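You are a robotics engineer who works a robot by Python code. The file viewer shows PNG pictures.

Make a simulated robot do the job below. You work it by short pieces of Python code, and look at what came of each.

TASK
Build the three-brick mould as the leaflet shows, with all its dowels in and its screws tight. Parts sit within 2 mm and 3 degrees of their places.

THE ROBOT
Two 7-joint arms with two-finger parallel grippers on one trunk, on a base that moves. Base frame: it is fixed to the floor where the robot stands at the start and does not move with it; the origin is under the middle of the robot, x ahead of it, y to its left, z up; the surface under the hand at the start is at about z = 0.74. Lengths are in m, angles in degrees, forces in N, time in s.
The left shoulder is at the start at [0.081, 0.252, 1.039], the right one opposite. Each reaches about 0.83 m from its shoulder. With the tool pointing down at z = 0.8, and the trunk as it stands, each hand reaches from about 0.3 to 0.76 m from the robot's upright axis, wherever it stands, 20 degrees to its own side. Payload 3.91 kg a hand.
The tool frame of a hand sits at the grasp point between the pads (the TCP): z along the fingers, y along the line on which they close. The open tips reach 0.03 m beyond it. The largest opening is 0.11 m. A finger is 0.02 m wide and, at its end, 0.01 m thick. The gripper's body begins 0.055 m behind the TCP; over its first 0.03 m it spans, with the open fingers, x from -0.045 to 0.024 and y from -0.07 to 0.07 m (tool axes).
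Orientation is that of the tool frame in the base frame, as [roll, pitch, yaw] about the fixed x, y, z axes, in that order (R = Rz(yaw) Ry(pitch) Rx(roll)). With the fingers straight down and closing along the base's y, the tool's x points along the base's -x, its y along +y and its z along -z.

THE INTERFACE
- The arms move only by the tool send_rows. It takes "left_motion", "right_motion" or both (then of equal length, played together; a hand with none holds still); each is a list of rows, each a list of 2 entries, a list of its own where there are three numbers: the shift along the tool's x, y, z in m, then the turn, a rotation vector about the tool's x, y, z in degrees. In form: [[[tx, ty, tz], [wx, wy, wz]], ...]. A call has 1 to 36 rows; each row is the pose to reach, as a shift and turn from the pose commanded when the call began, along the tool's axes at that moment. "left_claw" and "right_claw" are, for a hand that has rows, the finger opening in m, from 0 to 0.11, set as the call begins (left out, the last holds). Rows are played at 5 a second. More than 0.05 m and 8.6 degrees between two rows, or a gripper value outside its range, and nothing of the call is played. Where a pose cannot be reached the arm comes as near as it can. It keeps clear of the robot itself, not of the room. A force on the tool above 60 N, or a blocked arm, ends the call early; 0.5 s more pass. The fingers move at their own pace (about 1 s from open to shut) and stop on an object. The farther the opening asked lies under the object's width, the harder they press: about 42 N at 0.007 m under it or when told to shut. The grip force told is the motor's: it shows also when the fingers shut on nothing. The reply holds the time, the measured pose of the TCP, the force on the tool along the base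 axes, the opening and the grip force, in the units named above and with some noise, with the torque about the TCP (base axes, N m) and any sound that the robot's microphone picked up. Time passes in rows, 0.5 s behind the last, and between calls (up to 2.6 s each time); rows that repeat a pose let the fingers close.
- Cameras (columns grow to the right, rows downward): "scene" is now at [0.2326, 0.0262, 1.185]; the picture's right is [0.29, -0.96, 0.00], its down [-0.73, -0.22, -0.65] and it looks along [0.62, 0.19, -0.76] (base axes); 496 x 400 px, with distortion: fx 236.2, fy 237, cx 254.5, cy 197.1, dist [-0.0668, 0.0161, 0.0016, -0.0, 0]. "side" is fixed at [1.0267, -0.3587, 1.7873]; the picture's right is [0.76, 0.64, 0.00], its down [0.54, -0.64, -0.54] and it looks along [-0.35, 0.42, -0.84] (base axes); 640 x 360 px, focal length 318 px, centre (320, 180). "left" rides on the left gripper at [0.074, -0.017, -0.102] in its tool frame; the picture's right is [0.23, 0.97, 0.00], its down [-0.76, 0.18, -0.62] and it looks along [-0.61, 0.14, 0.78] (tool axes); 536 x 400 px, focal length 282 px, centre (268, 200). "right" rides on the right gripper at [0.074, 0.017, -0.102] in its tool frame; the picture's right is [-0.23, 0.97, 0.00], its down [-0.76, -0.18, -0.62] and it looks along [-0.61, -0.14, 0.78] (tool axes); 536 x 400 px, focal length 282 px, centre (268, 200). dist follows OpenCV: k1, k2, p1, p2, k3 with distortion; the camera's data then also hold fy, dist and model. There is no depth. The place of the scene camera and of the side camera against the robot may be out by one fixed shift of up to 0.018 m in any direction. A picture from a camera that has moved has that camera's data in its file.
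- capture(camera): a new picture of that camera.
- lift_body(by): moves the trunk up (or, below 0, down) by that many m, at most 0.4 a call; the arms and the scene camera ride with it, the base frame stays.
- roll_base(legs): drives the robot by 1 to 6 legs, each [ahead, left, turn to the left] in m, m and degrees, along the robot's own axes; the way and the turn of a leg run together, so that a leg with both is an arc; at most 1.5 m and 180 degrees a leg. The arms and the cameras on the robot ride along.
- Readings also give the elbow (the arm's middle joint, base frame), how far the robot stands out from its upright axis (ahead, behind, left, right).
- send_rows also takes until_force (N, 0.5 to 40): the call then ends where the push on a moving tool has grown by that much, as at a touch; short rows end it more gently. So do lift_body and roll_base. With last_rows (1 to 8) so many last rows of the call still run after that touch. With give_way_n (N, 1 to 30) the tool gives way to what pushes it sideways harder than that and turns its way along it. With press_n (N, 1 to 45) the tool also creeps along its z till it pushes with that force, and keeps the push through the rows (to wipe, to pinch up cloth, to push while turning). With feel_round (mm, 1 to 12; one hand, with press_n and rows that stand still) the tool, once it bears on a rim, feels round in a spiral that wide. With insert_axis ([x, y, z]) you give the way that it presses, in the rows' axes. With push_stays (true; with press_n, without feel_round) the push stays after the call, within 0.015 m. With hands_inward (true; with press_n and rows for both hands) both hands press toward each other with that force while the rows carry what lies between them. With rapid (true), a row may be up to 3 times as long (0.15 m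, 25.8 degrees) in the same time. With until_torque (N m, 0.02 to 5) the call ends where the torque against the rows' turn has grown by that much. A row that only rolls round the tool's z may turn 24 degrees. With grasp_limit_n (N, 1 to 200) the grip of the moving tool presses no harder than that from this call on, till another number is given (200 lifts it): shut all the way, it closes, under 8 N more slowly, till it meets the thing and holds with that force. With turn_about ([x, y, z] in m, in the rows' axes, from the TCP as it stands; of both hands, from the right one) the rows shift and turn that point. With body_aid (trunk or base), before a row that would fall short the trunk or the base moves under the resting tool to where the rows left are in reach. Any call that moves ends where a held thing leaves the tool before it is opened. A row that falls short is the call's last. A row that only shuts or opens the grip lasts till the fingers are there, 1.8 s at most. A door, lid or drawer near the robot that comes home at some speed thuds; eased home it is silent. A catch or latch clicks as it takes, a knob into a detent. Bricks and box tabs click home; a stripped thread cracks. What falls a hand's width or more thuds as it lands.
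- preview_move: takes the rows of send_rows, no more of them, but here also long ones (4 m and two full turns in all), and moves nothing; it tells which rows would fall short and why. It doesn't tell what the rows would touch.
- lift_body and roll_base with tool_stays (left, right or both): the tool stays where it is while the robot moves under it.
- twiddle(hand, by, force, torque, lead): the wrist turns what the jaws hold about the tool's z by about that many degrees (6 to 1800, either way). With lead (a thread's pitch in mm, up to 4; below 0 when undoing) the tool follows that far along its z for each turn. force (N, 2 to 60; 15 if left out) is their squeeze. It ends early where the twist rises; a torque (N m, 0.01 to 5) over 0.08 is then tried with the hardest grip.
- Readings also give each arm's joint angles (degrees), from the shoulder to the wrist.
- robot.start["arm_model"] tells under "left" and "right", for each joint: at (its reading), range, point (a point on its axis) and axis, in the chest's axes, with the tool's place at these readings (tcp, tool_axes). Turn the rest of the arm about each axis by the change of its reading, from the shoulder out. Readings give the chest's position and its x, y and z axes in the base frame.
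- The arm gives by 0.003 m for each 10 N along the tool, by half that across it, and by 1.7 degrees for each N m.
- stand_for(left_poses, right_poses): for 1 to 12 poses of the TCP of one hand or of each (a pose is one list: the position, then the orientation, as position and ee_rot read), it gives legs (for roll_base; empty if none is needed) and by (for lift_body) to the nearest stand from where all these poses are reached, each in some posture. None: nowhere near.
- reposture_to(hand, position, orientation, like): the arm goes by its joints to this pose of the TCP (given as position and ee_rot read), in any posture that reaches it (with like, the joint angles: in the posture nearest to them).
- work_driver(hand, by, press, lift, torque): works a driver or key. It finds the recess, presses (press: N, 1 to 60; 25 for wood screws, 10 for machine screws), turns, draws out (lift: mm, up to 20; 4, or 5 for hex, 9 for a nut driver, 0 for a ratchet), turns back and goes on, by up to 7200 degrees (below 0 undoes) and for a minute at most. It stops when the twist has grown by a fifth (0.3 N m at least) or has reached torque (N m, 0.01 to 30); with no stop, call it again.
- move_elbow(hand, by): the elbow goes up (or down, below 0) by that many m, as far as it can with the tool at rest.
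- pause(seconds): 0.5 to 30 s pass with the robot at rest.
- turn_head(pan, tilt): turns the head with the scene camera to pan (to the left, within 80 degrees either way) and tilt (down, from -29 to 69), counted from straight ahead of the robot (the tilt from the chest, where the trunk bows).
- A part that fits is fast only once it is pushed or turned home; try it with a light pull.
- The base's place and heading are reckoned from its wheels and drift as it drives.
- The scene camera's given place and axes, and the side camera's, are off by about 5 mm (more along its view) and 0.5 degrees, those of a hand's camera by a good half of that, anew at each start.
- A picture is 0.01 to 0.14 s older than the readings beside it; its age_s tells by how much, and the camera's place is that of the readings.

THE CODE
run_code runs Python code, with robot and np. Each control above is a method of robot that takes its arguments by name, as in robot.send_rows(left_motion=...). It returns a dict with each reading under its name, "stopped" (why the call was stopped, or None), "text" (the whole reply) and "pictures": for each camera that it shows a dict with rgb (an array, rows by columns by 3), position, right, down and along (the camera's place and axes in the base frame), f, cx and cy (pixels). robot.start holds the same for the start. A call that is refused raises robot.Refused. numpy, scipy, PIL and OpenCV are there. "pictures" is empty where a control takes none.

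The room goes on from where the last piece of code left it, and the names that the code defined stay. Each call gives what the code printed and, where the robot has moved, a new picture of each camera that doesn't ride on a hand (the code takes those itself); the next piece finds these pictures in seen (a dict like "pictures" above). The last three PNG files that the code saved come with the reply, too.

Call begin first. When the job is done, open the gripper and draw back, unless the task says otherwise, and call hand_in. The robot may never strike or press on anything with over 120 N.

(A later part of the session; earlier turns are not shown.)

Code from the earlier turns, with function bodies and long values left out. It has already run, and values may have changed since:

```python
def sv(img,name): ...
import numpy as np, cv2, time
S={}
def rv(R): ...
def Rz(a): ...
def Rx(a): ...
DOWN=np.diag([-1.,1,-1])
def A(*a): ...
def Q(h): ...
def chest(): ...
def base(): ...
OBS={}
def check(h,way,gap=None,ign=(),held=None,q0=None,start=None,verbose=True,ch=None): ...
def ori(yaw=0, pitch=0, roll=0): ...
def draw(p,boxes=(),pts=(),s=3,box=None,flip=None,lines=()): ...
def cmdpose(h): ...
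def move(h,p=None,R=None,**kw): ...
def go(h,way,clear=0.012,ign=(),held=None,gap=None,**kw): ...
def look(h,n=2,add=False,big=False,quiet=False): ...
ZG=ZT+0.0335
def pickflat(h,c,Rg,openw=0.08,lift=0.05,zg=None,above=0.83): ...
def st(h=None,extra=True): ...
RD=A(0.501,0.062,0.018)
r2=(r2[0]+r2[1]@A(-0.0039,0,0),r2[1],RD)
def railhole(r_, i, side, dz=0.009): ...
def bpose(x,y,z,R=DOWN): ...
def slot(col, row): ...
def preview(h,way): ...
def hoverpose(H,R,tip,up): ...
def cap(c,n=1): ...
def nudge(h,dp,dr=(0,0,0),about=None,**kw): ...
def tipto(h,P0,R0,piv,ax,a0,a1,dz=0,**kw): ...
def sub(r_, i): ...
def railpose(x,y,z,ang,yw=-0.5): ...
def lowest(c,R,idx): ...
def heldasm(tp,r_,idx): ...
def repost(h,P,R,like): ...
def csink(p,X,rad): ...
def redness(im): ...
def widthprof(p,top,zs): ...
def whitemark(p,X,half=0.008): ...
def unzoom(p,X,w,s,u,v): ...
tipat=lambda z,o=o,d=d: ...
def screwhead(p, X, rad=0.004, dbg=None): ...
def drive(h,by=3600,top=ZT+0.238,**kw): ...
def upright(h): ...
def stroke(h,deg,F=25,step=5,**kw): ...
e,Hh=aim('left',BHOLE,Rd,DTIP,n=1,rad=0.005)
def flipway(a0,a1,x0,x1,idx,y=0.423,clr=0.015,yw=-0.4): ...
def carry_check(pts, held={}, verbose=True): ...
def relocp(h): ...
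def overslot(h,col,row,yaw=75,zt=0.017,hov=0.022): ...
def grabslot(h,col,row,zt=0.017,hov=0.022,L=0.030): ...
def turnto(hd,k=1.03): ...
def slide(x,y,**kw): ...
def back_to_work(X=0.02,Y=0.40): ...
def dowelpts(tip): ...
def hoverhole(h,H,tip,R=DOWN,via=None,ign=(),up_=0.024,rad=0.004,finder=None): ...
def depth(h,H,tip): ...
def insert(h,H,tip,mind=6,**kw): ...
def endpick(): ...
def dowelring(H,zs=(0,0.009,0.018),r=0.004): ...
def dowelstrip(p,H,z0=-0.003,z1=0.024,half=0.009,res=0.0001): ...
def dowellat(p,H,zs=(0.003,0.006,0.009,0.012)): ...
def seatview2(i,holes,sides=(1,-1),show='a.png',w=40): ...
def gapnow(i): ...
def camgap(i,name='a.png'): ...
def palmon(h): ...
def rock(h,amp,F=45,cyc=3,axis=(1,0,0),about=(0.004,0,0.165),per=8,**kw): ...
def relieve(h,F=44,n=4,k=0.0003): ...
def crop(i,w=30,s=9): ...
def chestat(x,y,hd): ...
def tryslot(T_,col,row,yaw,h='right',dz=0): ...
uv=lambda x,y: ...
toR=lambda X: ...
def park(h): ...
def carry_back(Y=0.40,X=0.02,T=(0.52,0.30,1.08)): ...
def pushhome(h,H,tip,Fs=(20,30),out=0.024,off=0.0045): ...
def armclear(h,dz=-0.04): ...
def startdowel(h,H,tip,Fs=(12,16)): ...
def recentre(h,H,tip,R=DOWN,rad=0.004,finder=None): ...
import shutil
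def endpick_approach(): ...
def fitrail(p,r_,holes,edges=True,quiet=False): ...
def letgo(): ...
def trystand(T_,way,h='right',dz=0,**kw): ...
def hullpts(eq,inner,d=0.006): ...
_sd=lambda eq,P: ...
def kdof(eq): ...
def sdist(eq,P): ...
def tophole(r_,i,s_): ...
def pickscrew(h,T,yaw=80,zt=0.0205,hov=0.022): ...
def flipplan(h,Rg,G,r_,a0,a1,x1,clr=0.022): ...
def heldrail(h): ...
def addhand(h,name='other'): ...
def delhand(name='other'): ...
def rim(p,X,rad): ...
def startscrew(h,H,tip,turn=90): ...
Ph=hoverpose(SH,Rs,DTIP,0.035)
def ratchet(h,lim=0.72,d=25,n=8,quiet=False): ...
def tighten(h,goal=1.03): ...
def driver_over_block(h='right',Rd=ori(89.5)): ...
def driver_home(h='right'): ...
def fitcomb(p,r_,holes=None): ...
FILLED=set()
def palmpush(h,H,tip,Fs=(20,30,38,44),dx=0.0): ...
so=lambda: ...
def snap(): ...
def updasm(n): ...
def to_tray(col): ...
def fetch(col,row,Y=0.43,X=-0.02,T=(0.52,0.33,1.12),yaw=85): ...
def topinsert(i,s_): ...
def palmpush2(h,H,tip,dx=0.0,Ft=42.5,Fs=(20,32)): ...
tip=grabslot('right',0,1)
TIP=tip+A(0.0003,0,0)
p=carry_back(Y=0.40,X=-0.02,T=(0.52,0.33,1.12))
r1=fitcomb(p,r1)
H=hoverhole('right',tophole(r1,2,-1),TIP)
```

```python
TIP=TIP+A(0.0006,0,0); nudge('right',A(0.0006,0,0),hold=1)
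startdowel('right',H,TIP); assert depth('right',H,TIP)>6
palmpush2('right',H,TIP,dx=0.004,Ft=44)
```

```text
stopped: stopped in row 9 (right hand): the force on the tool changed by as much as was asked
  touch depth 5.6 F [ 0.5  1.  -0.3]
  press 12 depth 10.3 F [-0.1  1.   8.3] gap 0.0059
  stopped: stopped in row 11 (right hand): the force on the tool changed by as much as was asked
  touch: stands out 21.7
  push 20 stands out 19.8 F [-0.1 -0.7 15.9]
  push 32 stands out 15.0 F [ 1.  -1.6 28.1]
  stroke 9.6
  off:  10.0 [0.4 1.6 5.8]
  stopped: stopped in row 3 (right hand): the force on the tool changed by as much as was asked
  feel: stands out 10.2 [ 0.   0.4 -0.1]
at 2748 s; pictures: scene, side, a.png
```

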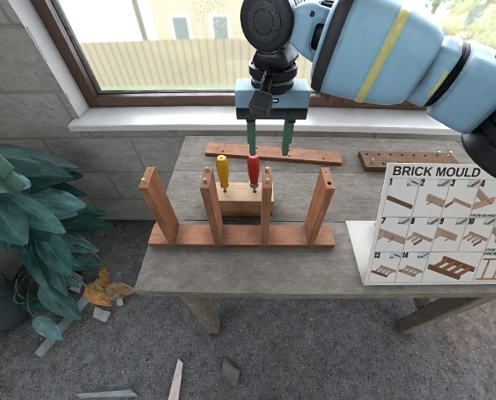

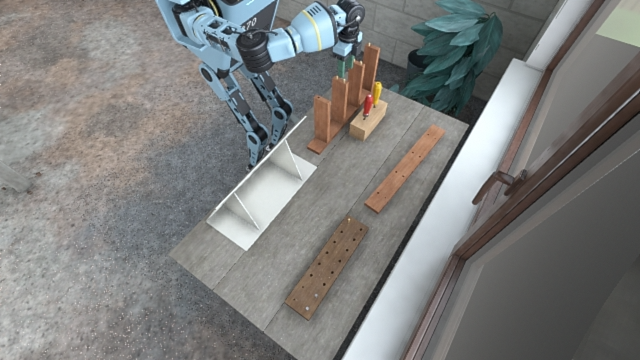

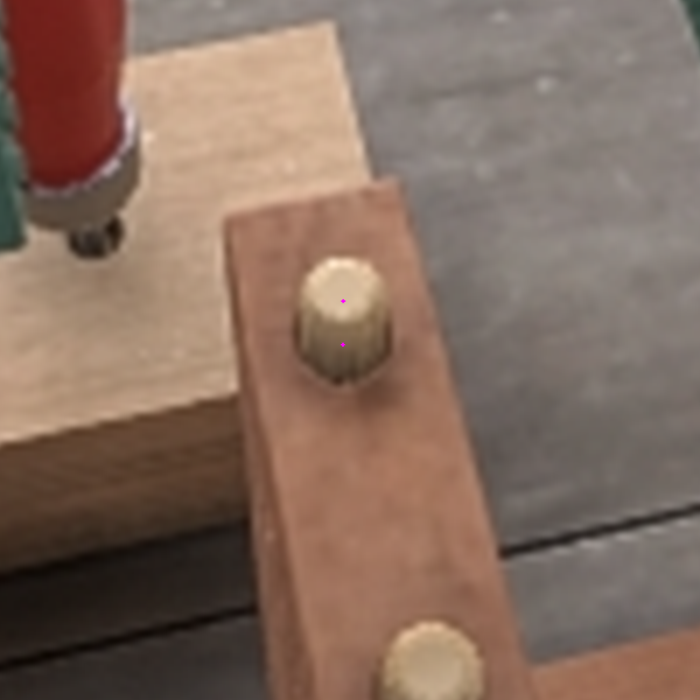

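```python
FILLED.add((2,-1)); updasm(4)
TIP,p=fetch(0,0,Y=0.42,X=-0.04,T=(0.50,0.30,1.12),yaw=90); r1=fitcomb(p,r1); updasm(4)
Hh=tophole(r1,3,1); Ph=hoverpose(Hh,DOWN,TIP,0.0)
print(check('right',[(Ph+A(0,0,0.08),DOWN),(Ph,DOWN),(Hh+A(0,0,-0.0455),DOWN)],ign=('r1','table','p3'),gap=0.05))
```

```text
carry [(('right', 'leaflet'), 0.067), (('left', 'leaflet'), 0.068), (('right', 'p2'), 0.1), (('left', 'p1'), 0.102)]
  coarse z 31.5 ang 0.00 [-1. 10. -0.]
  loc right n 311 inl 305 med 0.06 d [ 0.25 -0.79 -0.27 -0.02 -0.06  0.35]
  drift [-1.5  5.9  0.3]
  coarse z 34.1 ang -0.75 [ 2. -9. -0.]
  loc right n 329 inl 327 med 0.04 d [-1.14  0.53 -0.62 -0.03 -0.1  -0.28]
  drift [-8.9 -2.8 -1. ]
  coarse z 34.6 ang 0.00 [ 1. -3. -0.]
  loc right n 319 inl 317 med 0.05 d [-0.52  0.01 -0.29  0.07 -0.08 -0.07]
  drift [-0.2 -2.7 -0.1]
base [  0.4458  -0.7011 105.9938]
  servo err [ 0.4 -3.2 -0.8] [-0.22 -0.04 -0.09] 102
  servo err [-0.1 -1.  -0.9] [-0.21 -0.03 -0.08] 104
  servo err [-0.4 -0.1  0.2] [ 0.27  0.13 -0.06] 103
  top in tool [ 0.1  0.  16.9] n 77
right p [ 0.7985 -0.0269  0.8002] z [-0.    -0.005 -1.   ] y [-1.  0. -0.] F [ 0.2  0.2 -0.1] T [ 0.03 -0.02 -0.01] gap 0.0059 gf 42.1
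right p [ 0.7994 -0.0243  0.8191] z [-0.    -0.005 -1.   ] y [-1.  0. -0.] F [-0.1  0.2 -0.1] T [ 0.01 -0.01  0.02] gap 0.0059 gf 42.0
right p [ 0.7988 -0.025   0.877 ] z [-0.    -0.005 -1.   ] y [-1.  0. -0.] F [ 0.1 -0.2  0.8] T [0.   0.03 0.01] gap 0.0059 gf 42.4
tip [0.0001 0.     0.0469]
  check right ikfail 0 q [ 125.   21.  -82.   75.   97. -104.   56.] [('leaflet/fing', 0.008), ('leaflet/body', 0.054), ('tray/fing', 0.075), ('leaflet/arm', 0.08)]
every row is in reach
Traceback (most recent call last):
  File "code240", line 2, in <module>
    TIP,p=fetch(0,0,Y=0.42,X=-0.04,T=(0.50,0.30,1.12),yaw=90); r1=fitcomb(p,r1); updasm(4)
          ~~~~~^^^^^^^^^^^^^^^^^^^^^^^^^^^^^^^^^^^^^^^^^^^^^^
  File "code226", line 20, in fetch
    return tip+A(0.0003,0,0),carry_back(Y=Y,X=X,T=T)
                             ~~~~~~~~~~^^^^^^^^^^^^^
  File "code159", line 13, in carry_back
    pc,Rc=cmdpose('right'); go('right',[(pc+A(-0.05,0,0.10),Rc),bpose(0.56,-0.12,1.12)])
                            ~~^^^^^^^^^^^^^^^^^^^^^^^^^^^^^^^^^^^^^^^^^^^^^^^^^^^^^^^^^^
RuntimeError: path not clear
at 2784 s; pictures: scene, side, a.png, pick.png
```

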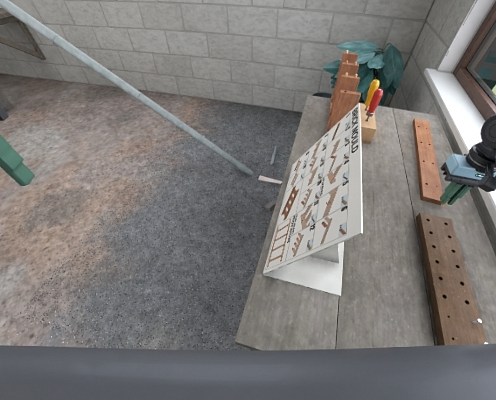

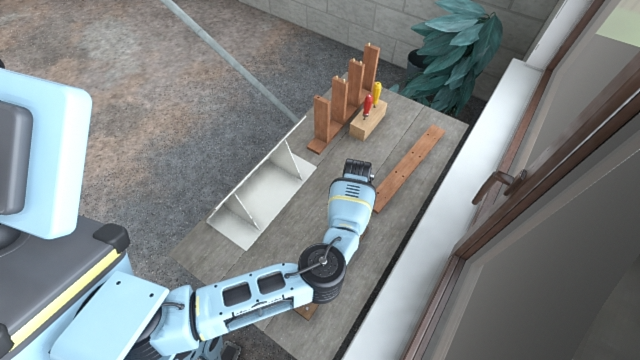

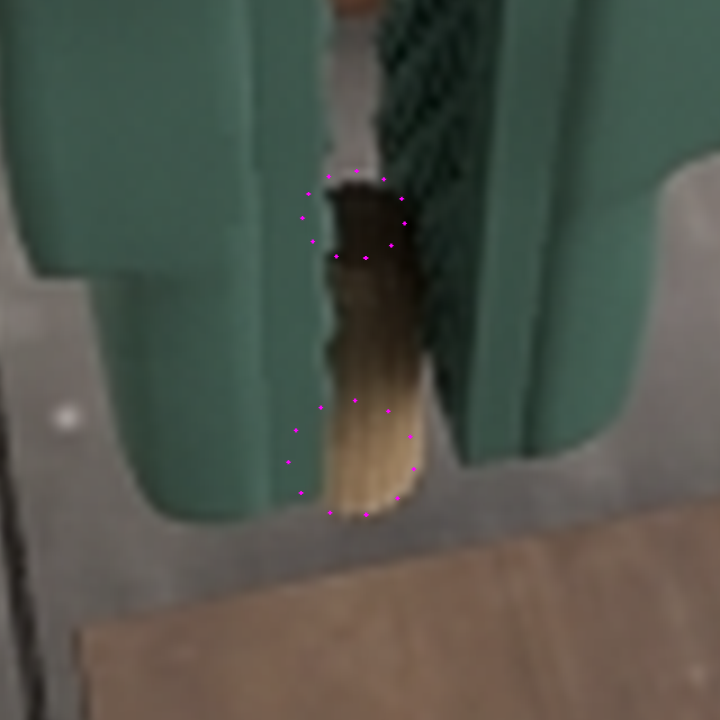

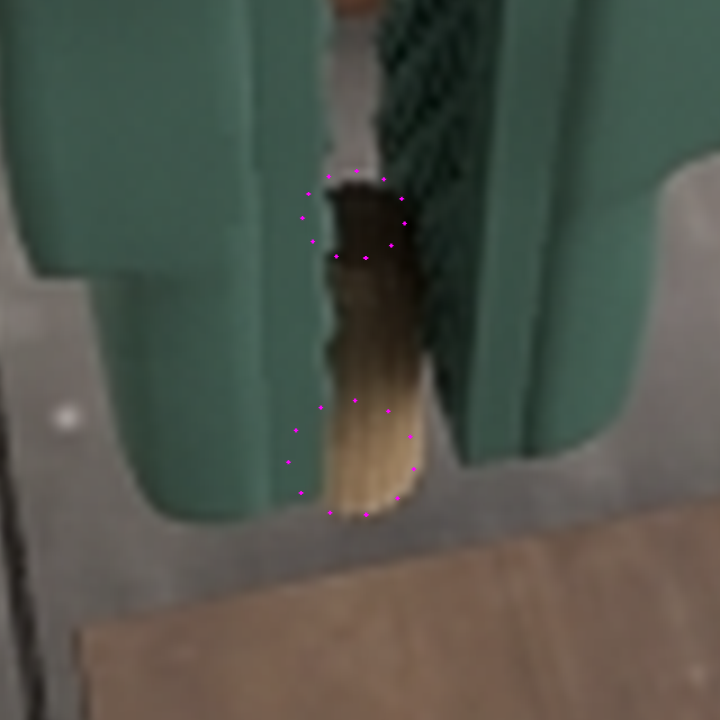

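```python
TIP=A(0.0004,0,0.0469)
pc,Rc=cmdpose('right'); go('right',[(pc+A(-0.03,-0.03,0.14),Rc)])
p=carry_back(Y=0.42,X=-0.04,T=(0.50,0.30,1.12)); r1=fitcomb(p,r1); updasm(4)
Hh=tophole(r1,3,1); Ph=hoverpose(Hh,DOWN,TIP,0.0)
print(check('right',[(Ph+A(0,0,0.08),DOWN),(Ph,DOWN),(Hh+A(0,0,-0.0455),DOWN)],ign=('r1','table','p3'),gap=0.05))
```

```text
carry [(('right', 'leaflet'), 0.068), (('left', 'leaflet'), 0.068), (('right', 'p2'), 0.101), (('left', 'p1'), 0.101)]
  coarse z 32.5 ang 0.75 [-1.  6. -0.]
  loc right n 317 inl 315 med 0.05 d [ 0.6   0.32 -0.81 -0.04 -0.01  0.27]
  drift [-0.6 -4.8  1. ]
base [-0.0422  0.4283 -0.0806]
  coarse z 25.8 ang 0.75 [-5. -4. -0.]
  loc right n 175 inl 158 med 0.09 d [-0.53  1.23  0.98 -0.12 -0.12 -0.37]
  drift [-6.2 -7.3  0.4]
  comb [0.5113 0.4262 0.7486] yaw 89.91 holes 2
  check right ikfail 0 q [109.  36. -91.  92.  86. -87.  57.] [('leaflet/body', 0.042), ('p2/body', 0.042), ('drivers/body', 0.062), ('leaflet/arm', 0.069)]
(np.float64(0.041609980326105245), 0, array([108.7587,  35.6577, -90.691 ,  91.9272,  85.8611, -86.5736,  56.6596]))
at 2811 s; pictures: scene, side
```

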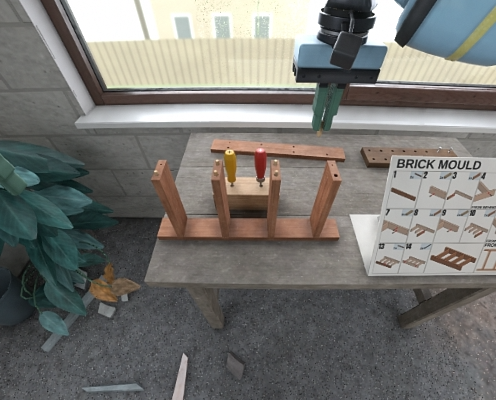

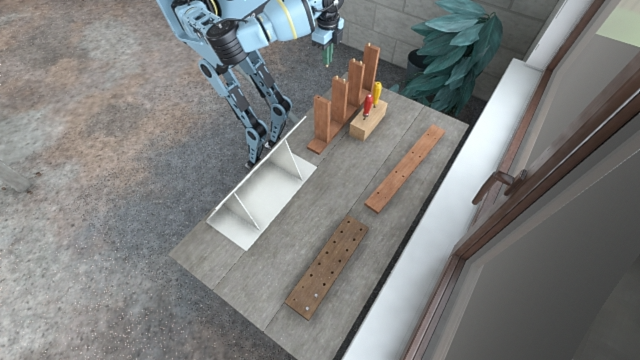

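```python
H=hoverhole('right',tophole(r1,3,1),TIP); print(H,tophole(r1,3,1)); print(armclear('right',-0.11))
```

```text
hole [0.494  0.2402 0.9776] d 8.1 q 0.85 hole-tip [ -0.9  -1.9 -23.5] tilt [-0.1  -0.1   0.01]
  hole [0.4942 0.2399 0.9776] d 8.3 q 0.85 hole-tip [ -0.5  -2.1 -22.4] tilt [-0.08 -0.11  0.03]
  e [-0.69 -2.02]
  hole [0.4945 0.2399 0.9776] d 8.2 q 0.85 hole-tip [  0.1   0.5 -21.3] tilt [-0.17 -0.03  0.02]
  hole [0.4942 0.2394 0.9776] d 8.3 q 0.85 hole-tip [  0.6   0.5 -20.3] tilt [-0.09 -0.12  0.1 ]
  hole [0.4943 0.2384 0.9776] d 8.2 q 0.86 hole-tip [  0.4   0.7 -21.9] tilt [-0.04 -0.08  0.08]
  e [0.36 0.56]
[0.4943 0.2384 0.9776] [0.495  0.2416 0.9776]
  check right ikfail 0 q [108.  36. -90.  92.  86. -87.  56.] [('p3/fing', -0.008), ('p3/body', 0.014), ('p3/arm', 0.037), ('leaflet/body', 0.039)]
-0.008284596590931115
at 2816 s; pictures: scene, side, a.png
```

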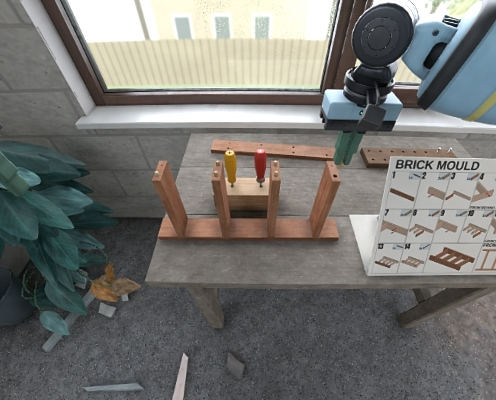

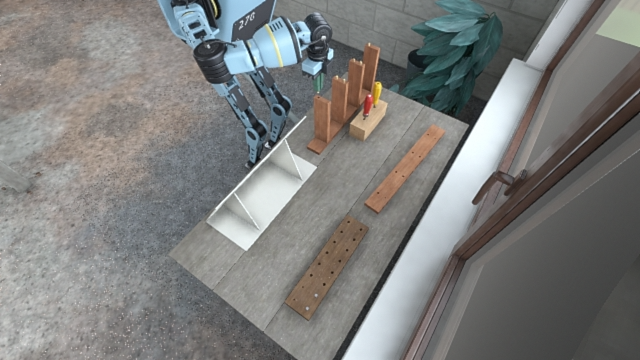

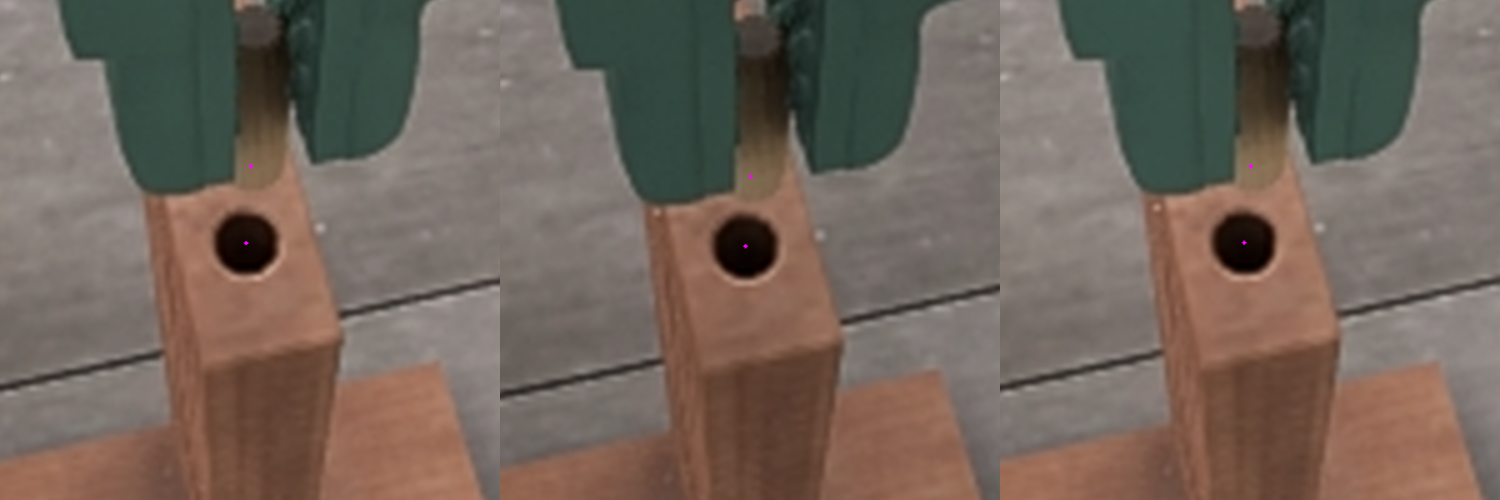

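```python
startdowel('right',H,TIP); assert depth('right',H,TIP)>6
palmpush2('right',H,TIP,dx=0.0,Ft=44)
```

```text
stopped: stopped in row 9 (right hand): the force on the tool changed by as much as was asked
  touch depth 4.9 F [-0.1 -0.   0.6]
  press 12 depth 13.3 F [ 0.3 -1.1  7.7] gap 0.0059
  stopped: stopped in row 13 (right hand): the force on the tool changed by as much as was asked
  touch: stands out 20.1
  push 20 stands out 19.1 F [-1.4 -0.4 16.4]
  push 32 stands out 14.1 F [-2.  -1.2 28.3]
  stroke 8.7
  off:  10.3 [-0.1  0.4  6.1]
  stopped: stopped in row 1 (right hand): the force on the tool changed by as much as was asked
  feel: stands out 10.1 [-0.7 -0.7 -0.3]
at 2840 s; pictures: scene, side, a.png
```

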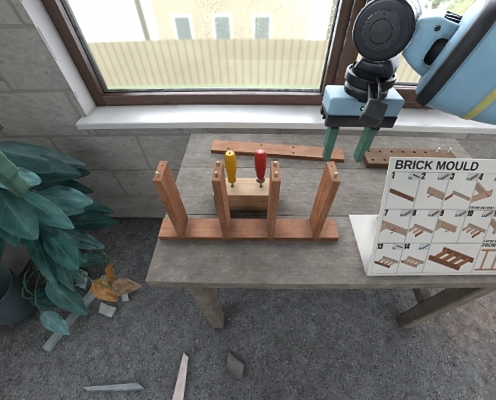

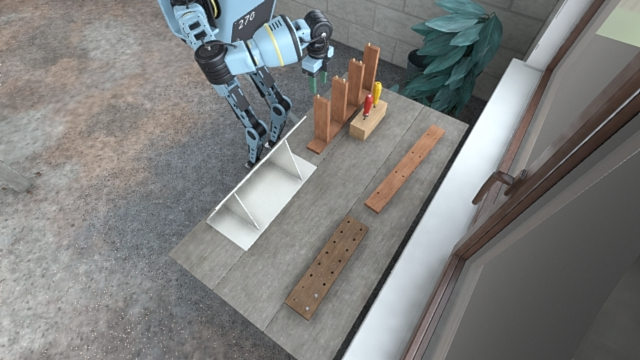

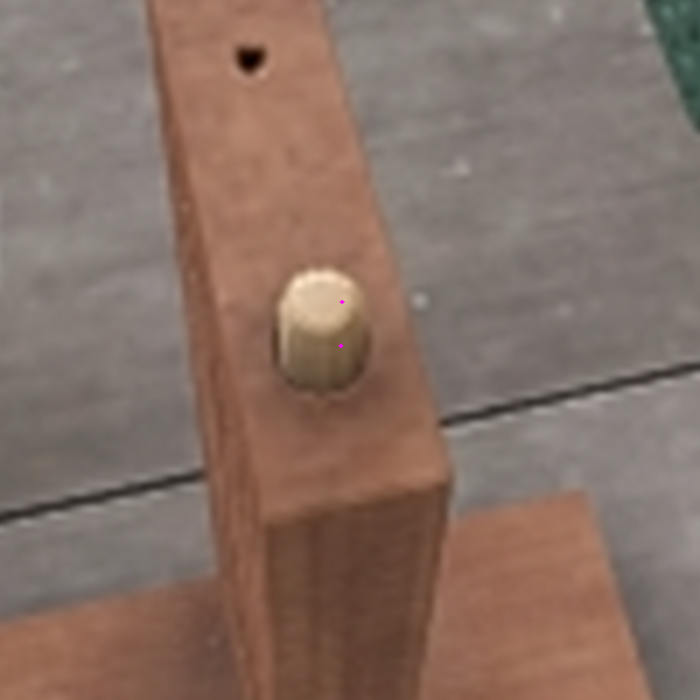

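```python
FILLED.add((3,1)); updasm(4)
print(r2)
```

```text
(array([0.8644, 0.3236, 0.7486]), array([[ 0.1048, -0.9945,  0.    ],
       [ 0.9945,  0.1048,  0.    ],
       [ 0.    ,  0.    ,  1.    ]]), array([0.501, 0.062, 0.018]))
at 2840 s; pictures: none, as the robot has not moved
```

```python
am=robot.start['arm_model']
for h in('left','right'): print(h,[j['range'] for j in am[h]['joints']] if 'joints' in am[h] else am[h].keys())
print(ZG, chest(), base(), Q('left'), Q('right'))
g=r2[0]+r2[1]@A(-0.05,0,0); print(g)
for T_ in [(0.13,0.08,0),(0.16,0.05,0),(0.2,0.08,-15),(0.16,0.12,-15),(0.16,0.0,10),(0.16,-0.05,15),(0.18,0.15,-25)]:
  for yaw in(-96,84):
    for dz in (0,):
        b=T_; P0=A(b[0],b[1],0)+Rz(b[2])@A(0.45,0.25,1.14)
        way=[(P0,ori(yaw)),(A(g[0]-0.03,g[1],1.10),ori(yaw)),(A(g[0],g[1],0.90),ori(yaw)),(A(g[0],g[1],ZG),ori(yaw))]
        print(T_,yaw,dz,end=''); trystand(T_,way,h='left',dz=dz,gap=0.08,ign=('r2','table'))
```

```text
left dict_keys(['at', 'range', 'point', 'axis', 'slides', 'tcp', 'tool_axes'])
right dict_keys(['at', 'range', 'point', 'axis', 'slides', 'tcp', 'tool_axes'])
0.7731 (array([-0.0084,  0.4213,  1.18  ]), array([[ 0.9197, -0.0045,  0.3926],
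       [ 0.0042,  1.    ,  0.0018],
       [-0.3926,  0.    ,  0.9197]])) [-0.0485  0.4209  0.3034] [ 124.4   67.5  -77.2  118.7  105.2 -108.2   54.2] [ 115.7   34.7  -81.4   90.2   92.3 -100.1   56.2]
[0.8592 0.2738 0.7486]
(0.13, 0.08, 0) -96 0  check left ikfail 24 q [  98.    5. -109.   21.  106.  -67.  -80.] [('p2/arm', 0.014), ('p3/arm', 0.039), ('drivers/arm', 0.043), ('sill/body', 0.046)]
(0.13, 0.08, 0) 84 0  check left ikfail 24 q [  98.    5. -112.   21.  109.  -66.  100.] [('p2/arm', 0.016), ('p3/arm', 0.039), ('drivers/arm', 0.044), ('sill/body', 0.045)]
(0.16, 0.05, 0) -96 0  check left ikfail 10 q [ 95.   6. -94.  17.  90. -70. -84.] [('p3/arm', 0.026), ('p2/arm', 0.028), ('sill/body', 0.046), ('drivers/arm', 0.054)]
(0.16, 0.05, 0) 84 0  check left ikfail 10 q [  96.    6. -100.   17.   96.  -69.   96.] [('p3/arm', 0.027), ('p2/arm', 0.029), ('sill/body', 0.045), ('drivers/arm', 0.055)]
(0.2, 0.08, -15) -96 0  check left ikfail 0 q [ 90.  41. -86.  63.  79. -72. -58.] [('drivers/arm', 0.044), ('p2/arm', 0.044), ('sill/body', 0.046), ('p1/arm', 0.053)]
(0.2, 0.08, -15) 84 0  check left ikfail 0 q [ 95.  41. -97.  63.  86. -67. 123.] [('sill/body', 0.045), ('drivers/arm', 0.059), ('p2/arm', 0.06), ('p1/arm', 0.063)]
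(0.16, 0.12, -15) -96 0  check left ikfail 0 q [ 91.  28. -85.  43.  81. -72. -65.] [('p2/arm', 0.029), ('drivers/arm', 0.036), ('sill/body', 0.046), ('p1/arm', 0.058)]
(0.16, 0.12, -15) 84 0  check left ikfail 0 q [ 95.  28. -95.  42.  88. -69. 115.] [('p2/arm', 0.04), ('sill/body', 0.045), ('drivers/arm', 0.046), ('sill/fing', 0.064)]
(0.16, 0.0, 10) -96 0  check left ikfail 25 q [  97.    1. -105.   20.  101.  -68.  -87.] [('p3/arm', 0.011), ('p2/arm', 0.03), ('sill/body', 0.046), ('drivers/arm', 0.055)]
(0.16, 0.0, 10) 84 0  check left ikfail 25 q [  98.    1. -110.   21.  106.  -67.   93.] [('p3/arm', 0.013), ('p2/arm', 0.031), ('sill/body', 0.045), ('drivers/arm', 0.055)]
(0.16, -0.05, 15) -96 0  check left ikfail 27 q [  94.   -8.  -93.    2.   90.  -70. -100.] [('p3/arm', -0.011), ('leaflet/arm', 0.036), ('sill/body', 0.046), ('sill/fing', 0.064)]
(0.16, -0.05, 15) 84 0  check left ikfail 27 q [ 95.  -8. -99.   2.  97. -70.  80.] [('p3/arm', -0.012), ('leaflet/arm', 0.038), ('sill/body', 0.045), ('sill/fing', 0.064)]
(0.18, 0.15, -25) -96 0  check left ikfail 0 q [ 89.  47. -87.  68.  80. -70. -50.] [('sill/body', 0.046), ('p1/arm', 0.056), ('drivers/arm', 0.058), ('piece/arm', 0.059)]
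(0.18, 0.15, -25) 84 0  check left ikfail 0 q [ 95.  47. -98.  68.  86. -66. 131.] [('sill/body', 0.045), ('p1/arm', 0.061), ('p2/arm', 0.061), ('drivers/arm', 0.064)]
at 2840 s; pictures: none, as the robot has not moved
```

```python
print(np.array(am['left']['range']).round(0).tolist()); print(np.array(am['right']['range']).round(0).tolist())
print(S['text'][:1500] if 'text' in S else S.keys())
for X_,Z_ in[(0.42,1.08),(0.48,1.08),(0.48,1.18)]:
  for yl in(90,-90):
    way=[bpose(X_,0.1,1.15,ori(yl))]+[bpose(X_,0.1-0.1*a/90,1.15+(Z_+0.05-1.15)*a/90,Rx(-a)@ori(yl)) for a in(30,60,90)]
    print('L',X_,Z_,yl,end=''); check('left',way,gap=0.06,ign=tuple(OBS.keys()-{'window'}))
  for yr in(90,-90):
    way=[bpose(X_,-0.2,1.15,ori(yr))]+[bpose(X_,-0.2+0.08*a/90,1.15+(Z_-1.15)*a/90,Rx(a)@ori(yr)) for a in(30,60,90)]+[bpose(X_,0.0,Z_,Rx(90)@ori(yr))]
    print('R',X_,Z_,yr,end=''); check('right',way,gap=0.06,ign=tuple(OBS.keys()-{'window'}))
```

```text
[[-66.0, 170.0], [-23.0, 147.0], [-147.0, 147.0], [2.0, 144.0], [-164.0, 164.0], [-115.0, 115.0], [-172.0, 172.0]]
[[-66.0, 170.0], [-23.0, 147.0], [-147.0, 147.0], [2.0, 144.0], [-164.0, 164.0], [-115.0, 115.0], [-172.0, 172.0]]
clock: 2840.1
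left_position: [0.6008, 0.6076, 1.1219]
left_ee_rot: [179.7, 0.0, 166.4]
left_force: [0.1, 0.4, -0.2]
left_torque: [-0.02, 0.01, 0.0]
left_finger_gap: 0.0497
left_grip_force: 0.0
left_joint angles: [124.4, 67.5, -77.2, 118.7, 105.2, -108.2, 54.2]
left_elbow: [0.4633, 0.8652, 1.2072]
right_position: [0.6143, 0.0742, 1.0551]
right_ee_rot: [179.9, -0.1, 165.9]
right_force: [-0.2, -0.5, -0.5]
right_torque: [0.04, 0.01, -0.01]
right_finger_gap: 0.0503
right_grip_force: 0.0
right_joint angles: [115.7, 34.7, -81.4, 90.2, 92.3, -100.1, 56.2]
right_elbow: [0.3704, -0.1087, 1.1922]
right joints allow a turn about the tool's z of: [110.0, -220.0]
trunk travel left (down, up): [-0.431, 0.083]
robot x, y, heading: [0.131, 0.381, -13.7]
stands out: [0.59, 0.28, 0.619, 0.489]
chest position: [0.17, 0.3717, 1.18]
chest axes: [[0.8934, -0.2185, -0.3926], [0.2376, 0.9714, 0.0], [0.3814, -0.0933, 0.9197]]
head pan, tilt: [0.0, 50.0]
stops so far: 4, the hardest at 114 N
L 0.42 1.08 90  check left ikfail 0 q [ 81.  42. -59. 121. 123. -27. 133.] [('window/body', 0.6), ('window/arm', 0.617), ('window/fing', 0.632), ('window/cam', 0.64)]
L 0.42 1.08 -90  check left ikfail 0 q [ 70.  36. -46. 121. 110. -37. -38.] [('window/body', 0.6), ('window/arm', 0.617), ('window/fing', 0.632), ('window/cam', 0.664)]
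R 0.42 1.08 90  check right ikfail 0 q [ 74.  42. -60. 119. 126. -27. -58.] [('window/arm', 0.498), ('window/body', 0.511), ('window/fing', 0.547), ('window/cam', 0.589)]
R 0.42 1.08 -90  check right ikfail 0 q [ 81.  44. -69. 119. 139. -23. 112.] [('window/arm', 0.498), ('window/body', 0.51), ('window/fing', 0.547), ('window/cam', 0.589)]
L 0.48 1.08 90  check left ikfail 0 q [ 81.  36. -55. 107. 128. -36. 126.] [('window/body', 0.547), ('window/arm', 0.557), ('window/fing', 0.572), ('window/cam', 0.58)]
L 0.48 1.08 -90  check left ikfail 0 q [ 73.  31. -44. 107. 116. -44. -47.] [('window/body', 0.547), ('window/arm', 0.557), ('window/fing', 0.572), ('window/cam', 0.604)]
R 0.48 1.08 90  check right ikfail 0 q [ 74.  35. -54. 105. 128. -37. -62.] [('window/arm', 0.496), ('window/body', 0.501), ('window/fing', 0.544), ('window/cam', 0.587)]
R 0.48 1.08 -90  check right ikfail 0 q [ 79.  37. -61. 105. 136. -34. 113.] [('window/arm', 0.496), ('window/body', 0.501), ('window/fing', 0.544), ('window/cam', 0.578)]
L 0.48 1.18 90  check left ikfail 0 q [ 93.  35. -54. 107. 127. -37. 140.] [('window/body', 0.547), ('window/arm', 0.557), ('window/fing', 0.572), ('window/cam', 0.58)]
L 0.48 1.18 -90  check left ikfail 0 q [ 85.  29. -42. 107. 115. -45. -32.] [('window/body', 0.547), ('window/arm', 0.557), ('window/fing', 0.572), ('window/cam', 0.604)]
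R 0.48 1.18 90  check right ikfail 0 q [ 86.  35. -53. 108. 125. -37. -45.] [('window/arm', 0.496), ('window/body', 0.501), ('window/fing', 0.544), ('window/cam', 0.587)]
R 0.48 1.18 -90  check right ikfail 0 q [ 91.  38. -60. 108. 134. -33. 129.] [('window/arm', 0.496), ('window/body', 0.501), ('window/fing', 0.544), ('window/cam', 0.578)]
at 2840 s; pictures: none, as the robot has not moved
```

```python
park('right'); park('left')
assert carry_check([(0.0,0.11,0),(0.0,0.11,-20),(0.19,0.11,-20)])>0.04
slide(0.0,0.11); turnto(-20); print(base()); relocp('right'); slide(0.17,0.11); print(base())
go('left',[(A(0.80,0.25,1.10),ori(84))],claw=0.085)
p=relocp('left'); print(base())
r2=fitrail(p,r2,[(i,s_) for i in range(4) for s_ in(1,-1)])
sv(draw(p,boxes=[r2],pts=[railhole(r2,i,s_) for i in range(4) for s_ in(1,-1)],s=2),'a.png')
```

```text
carry [(('right', 'leaflet'), 0.069), (('left', 'piece'), 0.102), (('left', 'p1'), 0.102), (('left', 'p2'), 0.102)]
[  0.0029   0.1048 -19.8816]
  coarse z 19.2 ang 0.00 [ 3.  9. -0.]
  loc right n 143 inl 129 med 0.07 d [ 0.11 -2.28  0.15  0.11 -0.05  0.38]
  drift [1.2 3.5 0.4]
[  0.1748   0.1154 -19.1055]
  coarse z 32.1 ang 0.00 [-1. -1. -0.]
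  loc left n 237 inl 198 med 0.11 d [-0.68 -0.21  0.58 -0.06 -0.1  -0.14]
  drift [-2.   0.3 -0.1]
[  0.173    0.1157 -19.2435]
  rail left [0.8643 0.3236 0.7486] yaw 83.90 holes 6
at 2853 s; pictures: scene, side, a.png
```

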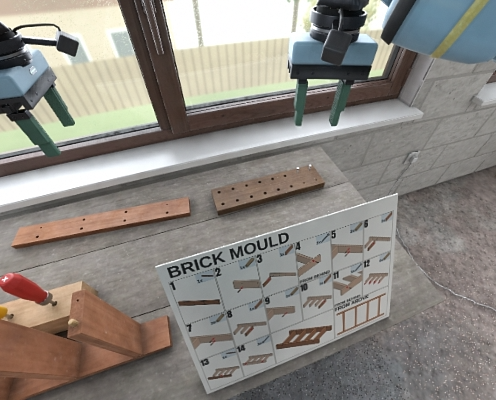

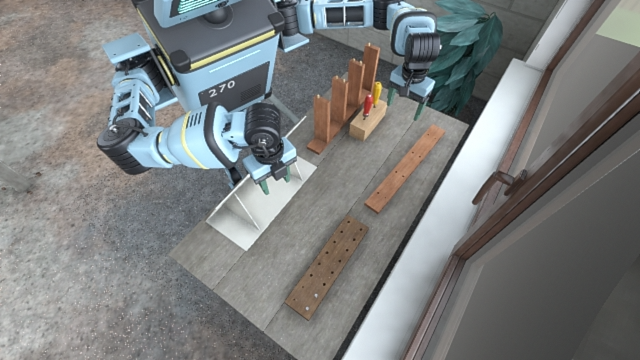

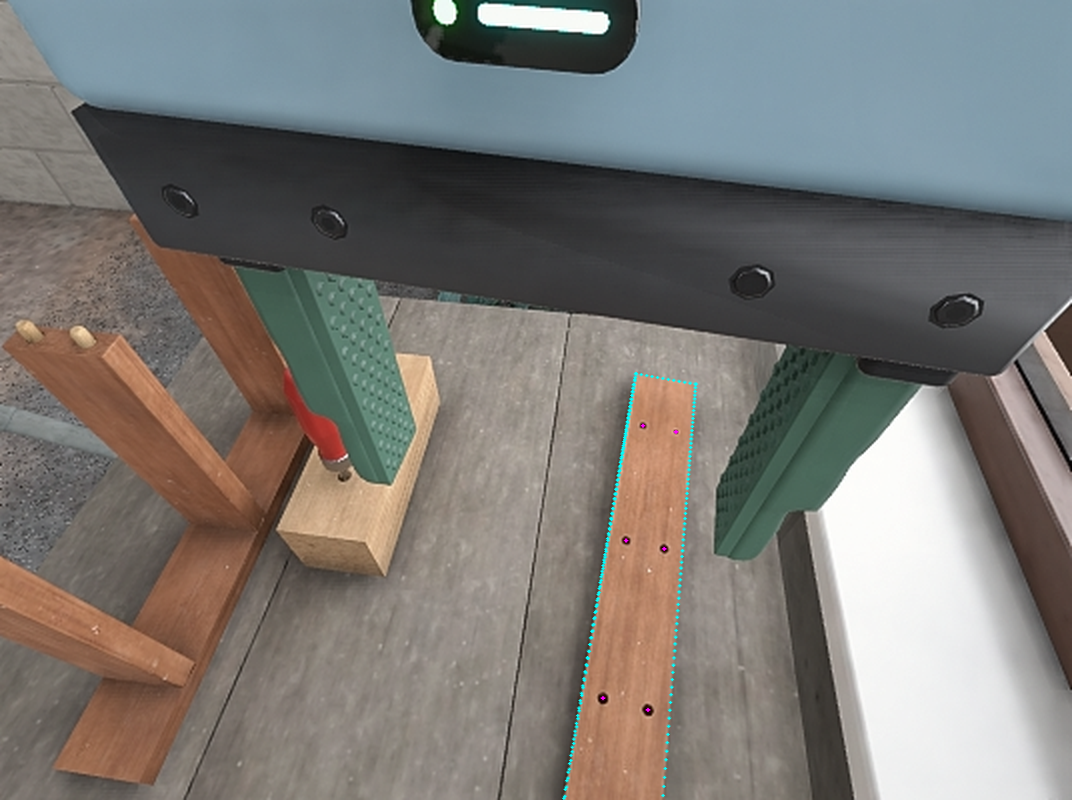

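```python
GO=-0.045
g=r2[0]+r2[1]@A(GO,0,0); Rg=ori(rv(r2[1])[2])
way=[(A(g[0]-0.01,g[1],1.0),Rg),(A(g[0],g[1],0.86),Rg),(A(g[0],g[1],ZG),Rg)]
print(check('left',way,gap=0.085,ign=('r2','table'))); print(preview('left',way))
go('left',way[:2],claw=0.085)
p=look('left',2); r2=fitrail(p,r2,[(1,1),(1,-1),(2,1),(2,-1)],edges=False); r2b=fitrail(p,r2,[],edges=True)
sv(draw(p,boxes=[r2],pts=[railhole(r2,i,s_) for i in range(4) for s_ in(1,-1)],s=2),'a.png'); print(chest()[0])
```

```text
check left ikfail 0 q [ 94.  40. -93.  56.  86. -69. 121.] [('sill/body', 0.044), ('p2/arm', 0.051), ('drivers/arm', 0.051), ('sill/fing', 0.061)]
(np.float64(0.0440859499432249), 0, array([ 93.9618,  40.0471, -92.8812,  56.0302,  85.9775, -68.9075, 120.5531]))
every row is in reach
  loc left n 41 inl 33 med 0.07 d [ 2.7   2.16 -0.35 -0.03 -0.04  0.17]
  rail left [0.8647 0.3235 0.7486] yaw 83.97 holes 4
  rail left [0.8646 0.3235 0.7486] yaw 83.98 holes 0
[0.204  0.0999 1.1776]
at 2855 s; pictures: scene, side, a.png
```

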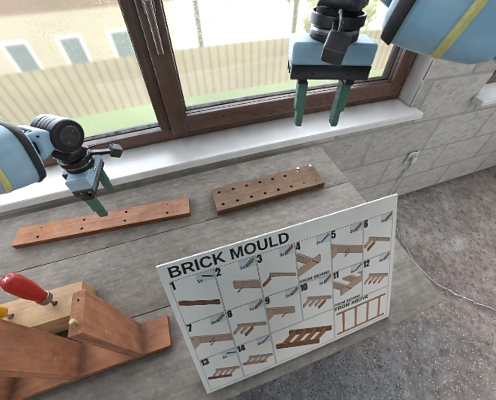

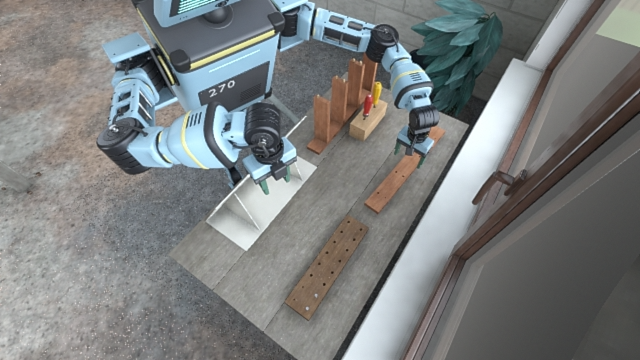

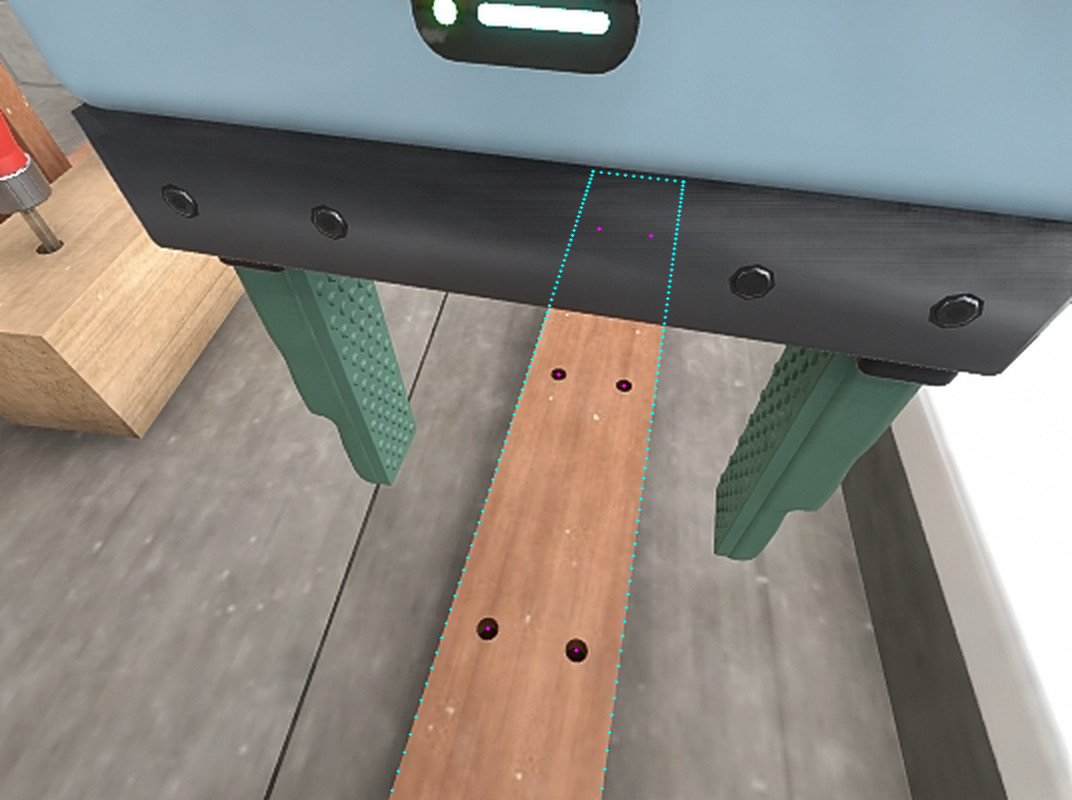

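```python
g=r2[0]+r2[1]@A(GO,0,0); Rg=ori(83.9)
err=p['tcpt'][0]-p['tcp'][0] if 'tcpt' in p else np.zeros(3); print(err)
gc=g-A(err[0],err[1],0)
move('left',A(gc[0],gc[1],ZG+0.045),Rg,step=0.012,hold=1); print(armclear('left',-0.045))
tp=pickflat('left',gc,Rg,openw=0.085,lift=0.02)
relR=(tp[1].T@(r2[0]-tp[0]-A(err[0],err[1],0)),tp[1].T@r2[1]); print(relR)
p=cap('left',2); b=heldrail('left')
sv(draw(p,boxes=[b],pts=[railhole(b,i,s_) for i in range(4) for s_ in(1,-1)],s=2),'a.png')
```

```text
[ 0.0027  0.0022 -0.0004]
  check left ikfail 0 q [ 94.  40. -93.  57.  86. -69. 121.] [('r2/fing', 0.009), ('sill/body', 0.046), ('drivers/arm', 0.051), ('p2/arm', 0.051)]
0.009049155252104368
left p [0.858  0.2774 0.7734] z [-0.004 -0.001 -1.   ] y [-0.994  0.105  0.003] F [ 0.4 -0.3  0.1] T [-0.04 -0.06 -0.01] gap 0.0614 gf 42.2
left p [0.8579 0.277  0.7921] z [-0.002 -0.003 -1.   ] y [-0.995  0.104  0.002] F [-0.1  0.3 -3.6] T [-0.18  0.03  0.01] gap 0.0614 gf 42.0
(array([-0.0442,  0.0006,  0.0247]), array([[-1.    ,  0.0002,  0.0017],
       [ 0.0002,  1.    ,  0.0035],
       [-0.0017,  0.0035, -1.    ]]))
at 2861 s; pictures: scene, side, a.png
```

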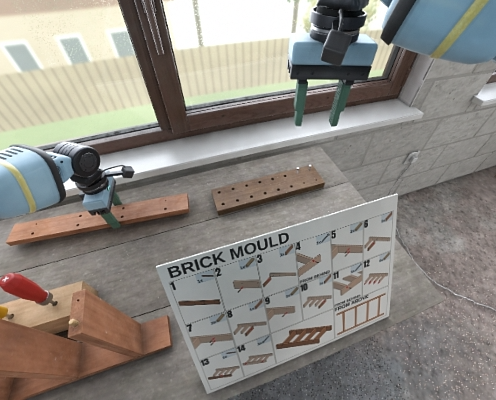

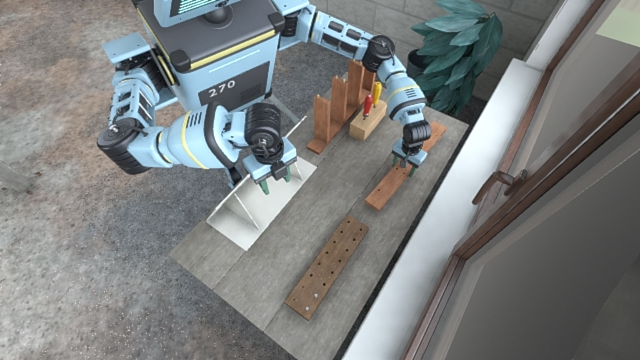

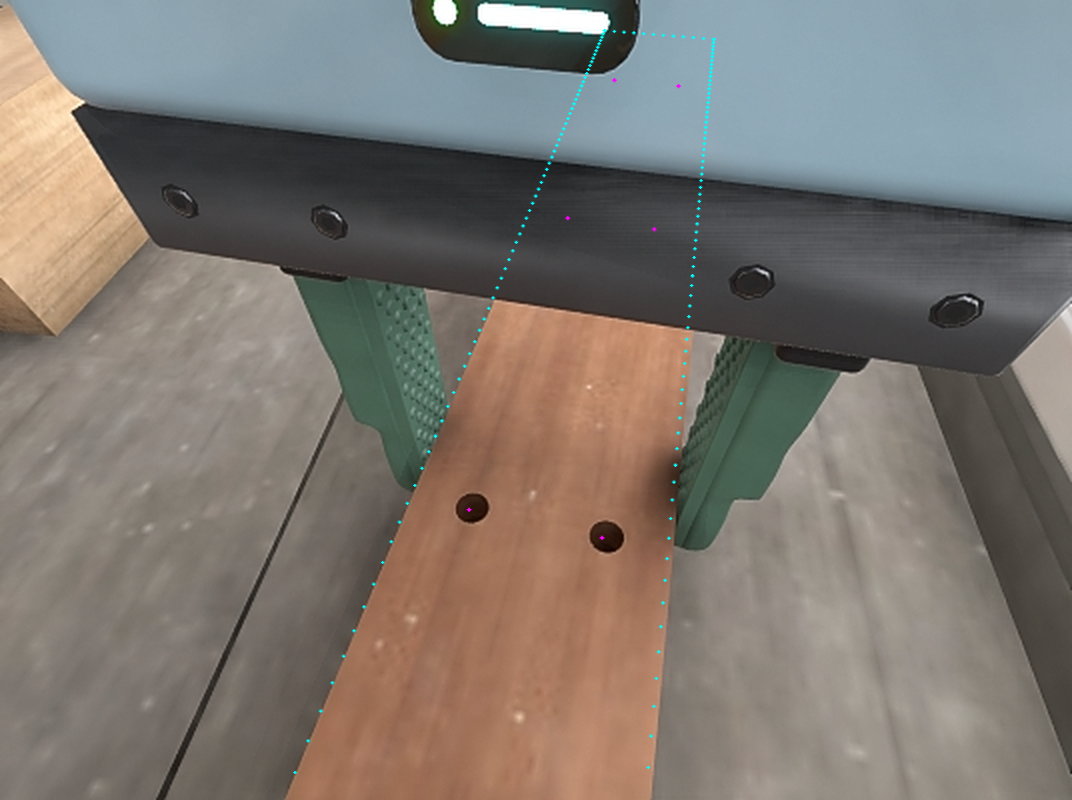

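```python
relR=(A(-0.0445,0,0.0247),np.diag([-1.,1,-1]))
OBS.pop('r2',None)
def boxpts(c,R,d,step=0.02):
    g=np.meshgrid(*[np.linspace(-x/2,x/2,max(2,int(np.ceil(x/step))+1)) for x in d]); return np.stack([a.ravel() for a in g],1)@R.T+c
HR=boxpts(*relR,RD)
pc,Rc=cmdpose('left')
go('left',[(pc+A(-0.02,0,0.15),Rc),(A(0.76,0.28,1.14),Rc)],held=HR,step=0.015); st('left',False)
b=base(); assert carry_check([(-0.08,0.16,b[2]),(-0.08,0.16,0)],held={'left':HR})>0.04
slide(-0.08,0.16); st('left',False); turnto(0); st('left',False); print(base())
p=cap('left',2); b=heldrail('left')
sv(draw(p,boxes=[b],pts=[railhole(b,i,s_) for i in range(4) for s_ in(1,-1)],s=2),'a.png')
```

```text
Traceback (most recent call last):
  File "code250", line 7, in <module>
    go('left',[(pc+A(-0.02,0,0.15),Rc),(A(0.76,0.28,1.14),Rc)],held=HR,step=0.015); st('left',False)
    ~~^^^^^^^^^^^^^^^^^^^^^^^^^^^^^^^^^^^^^^^^^^^^^^^^^^^^^^^^^^^^^^^^^^^^^^^^^^^^
TypeError: boxpts() takes from 3 to 4 positional arguments but 6 were given
at 2861 s; pictures: none, as the robot has not moved
```

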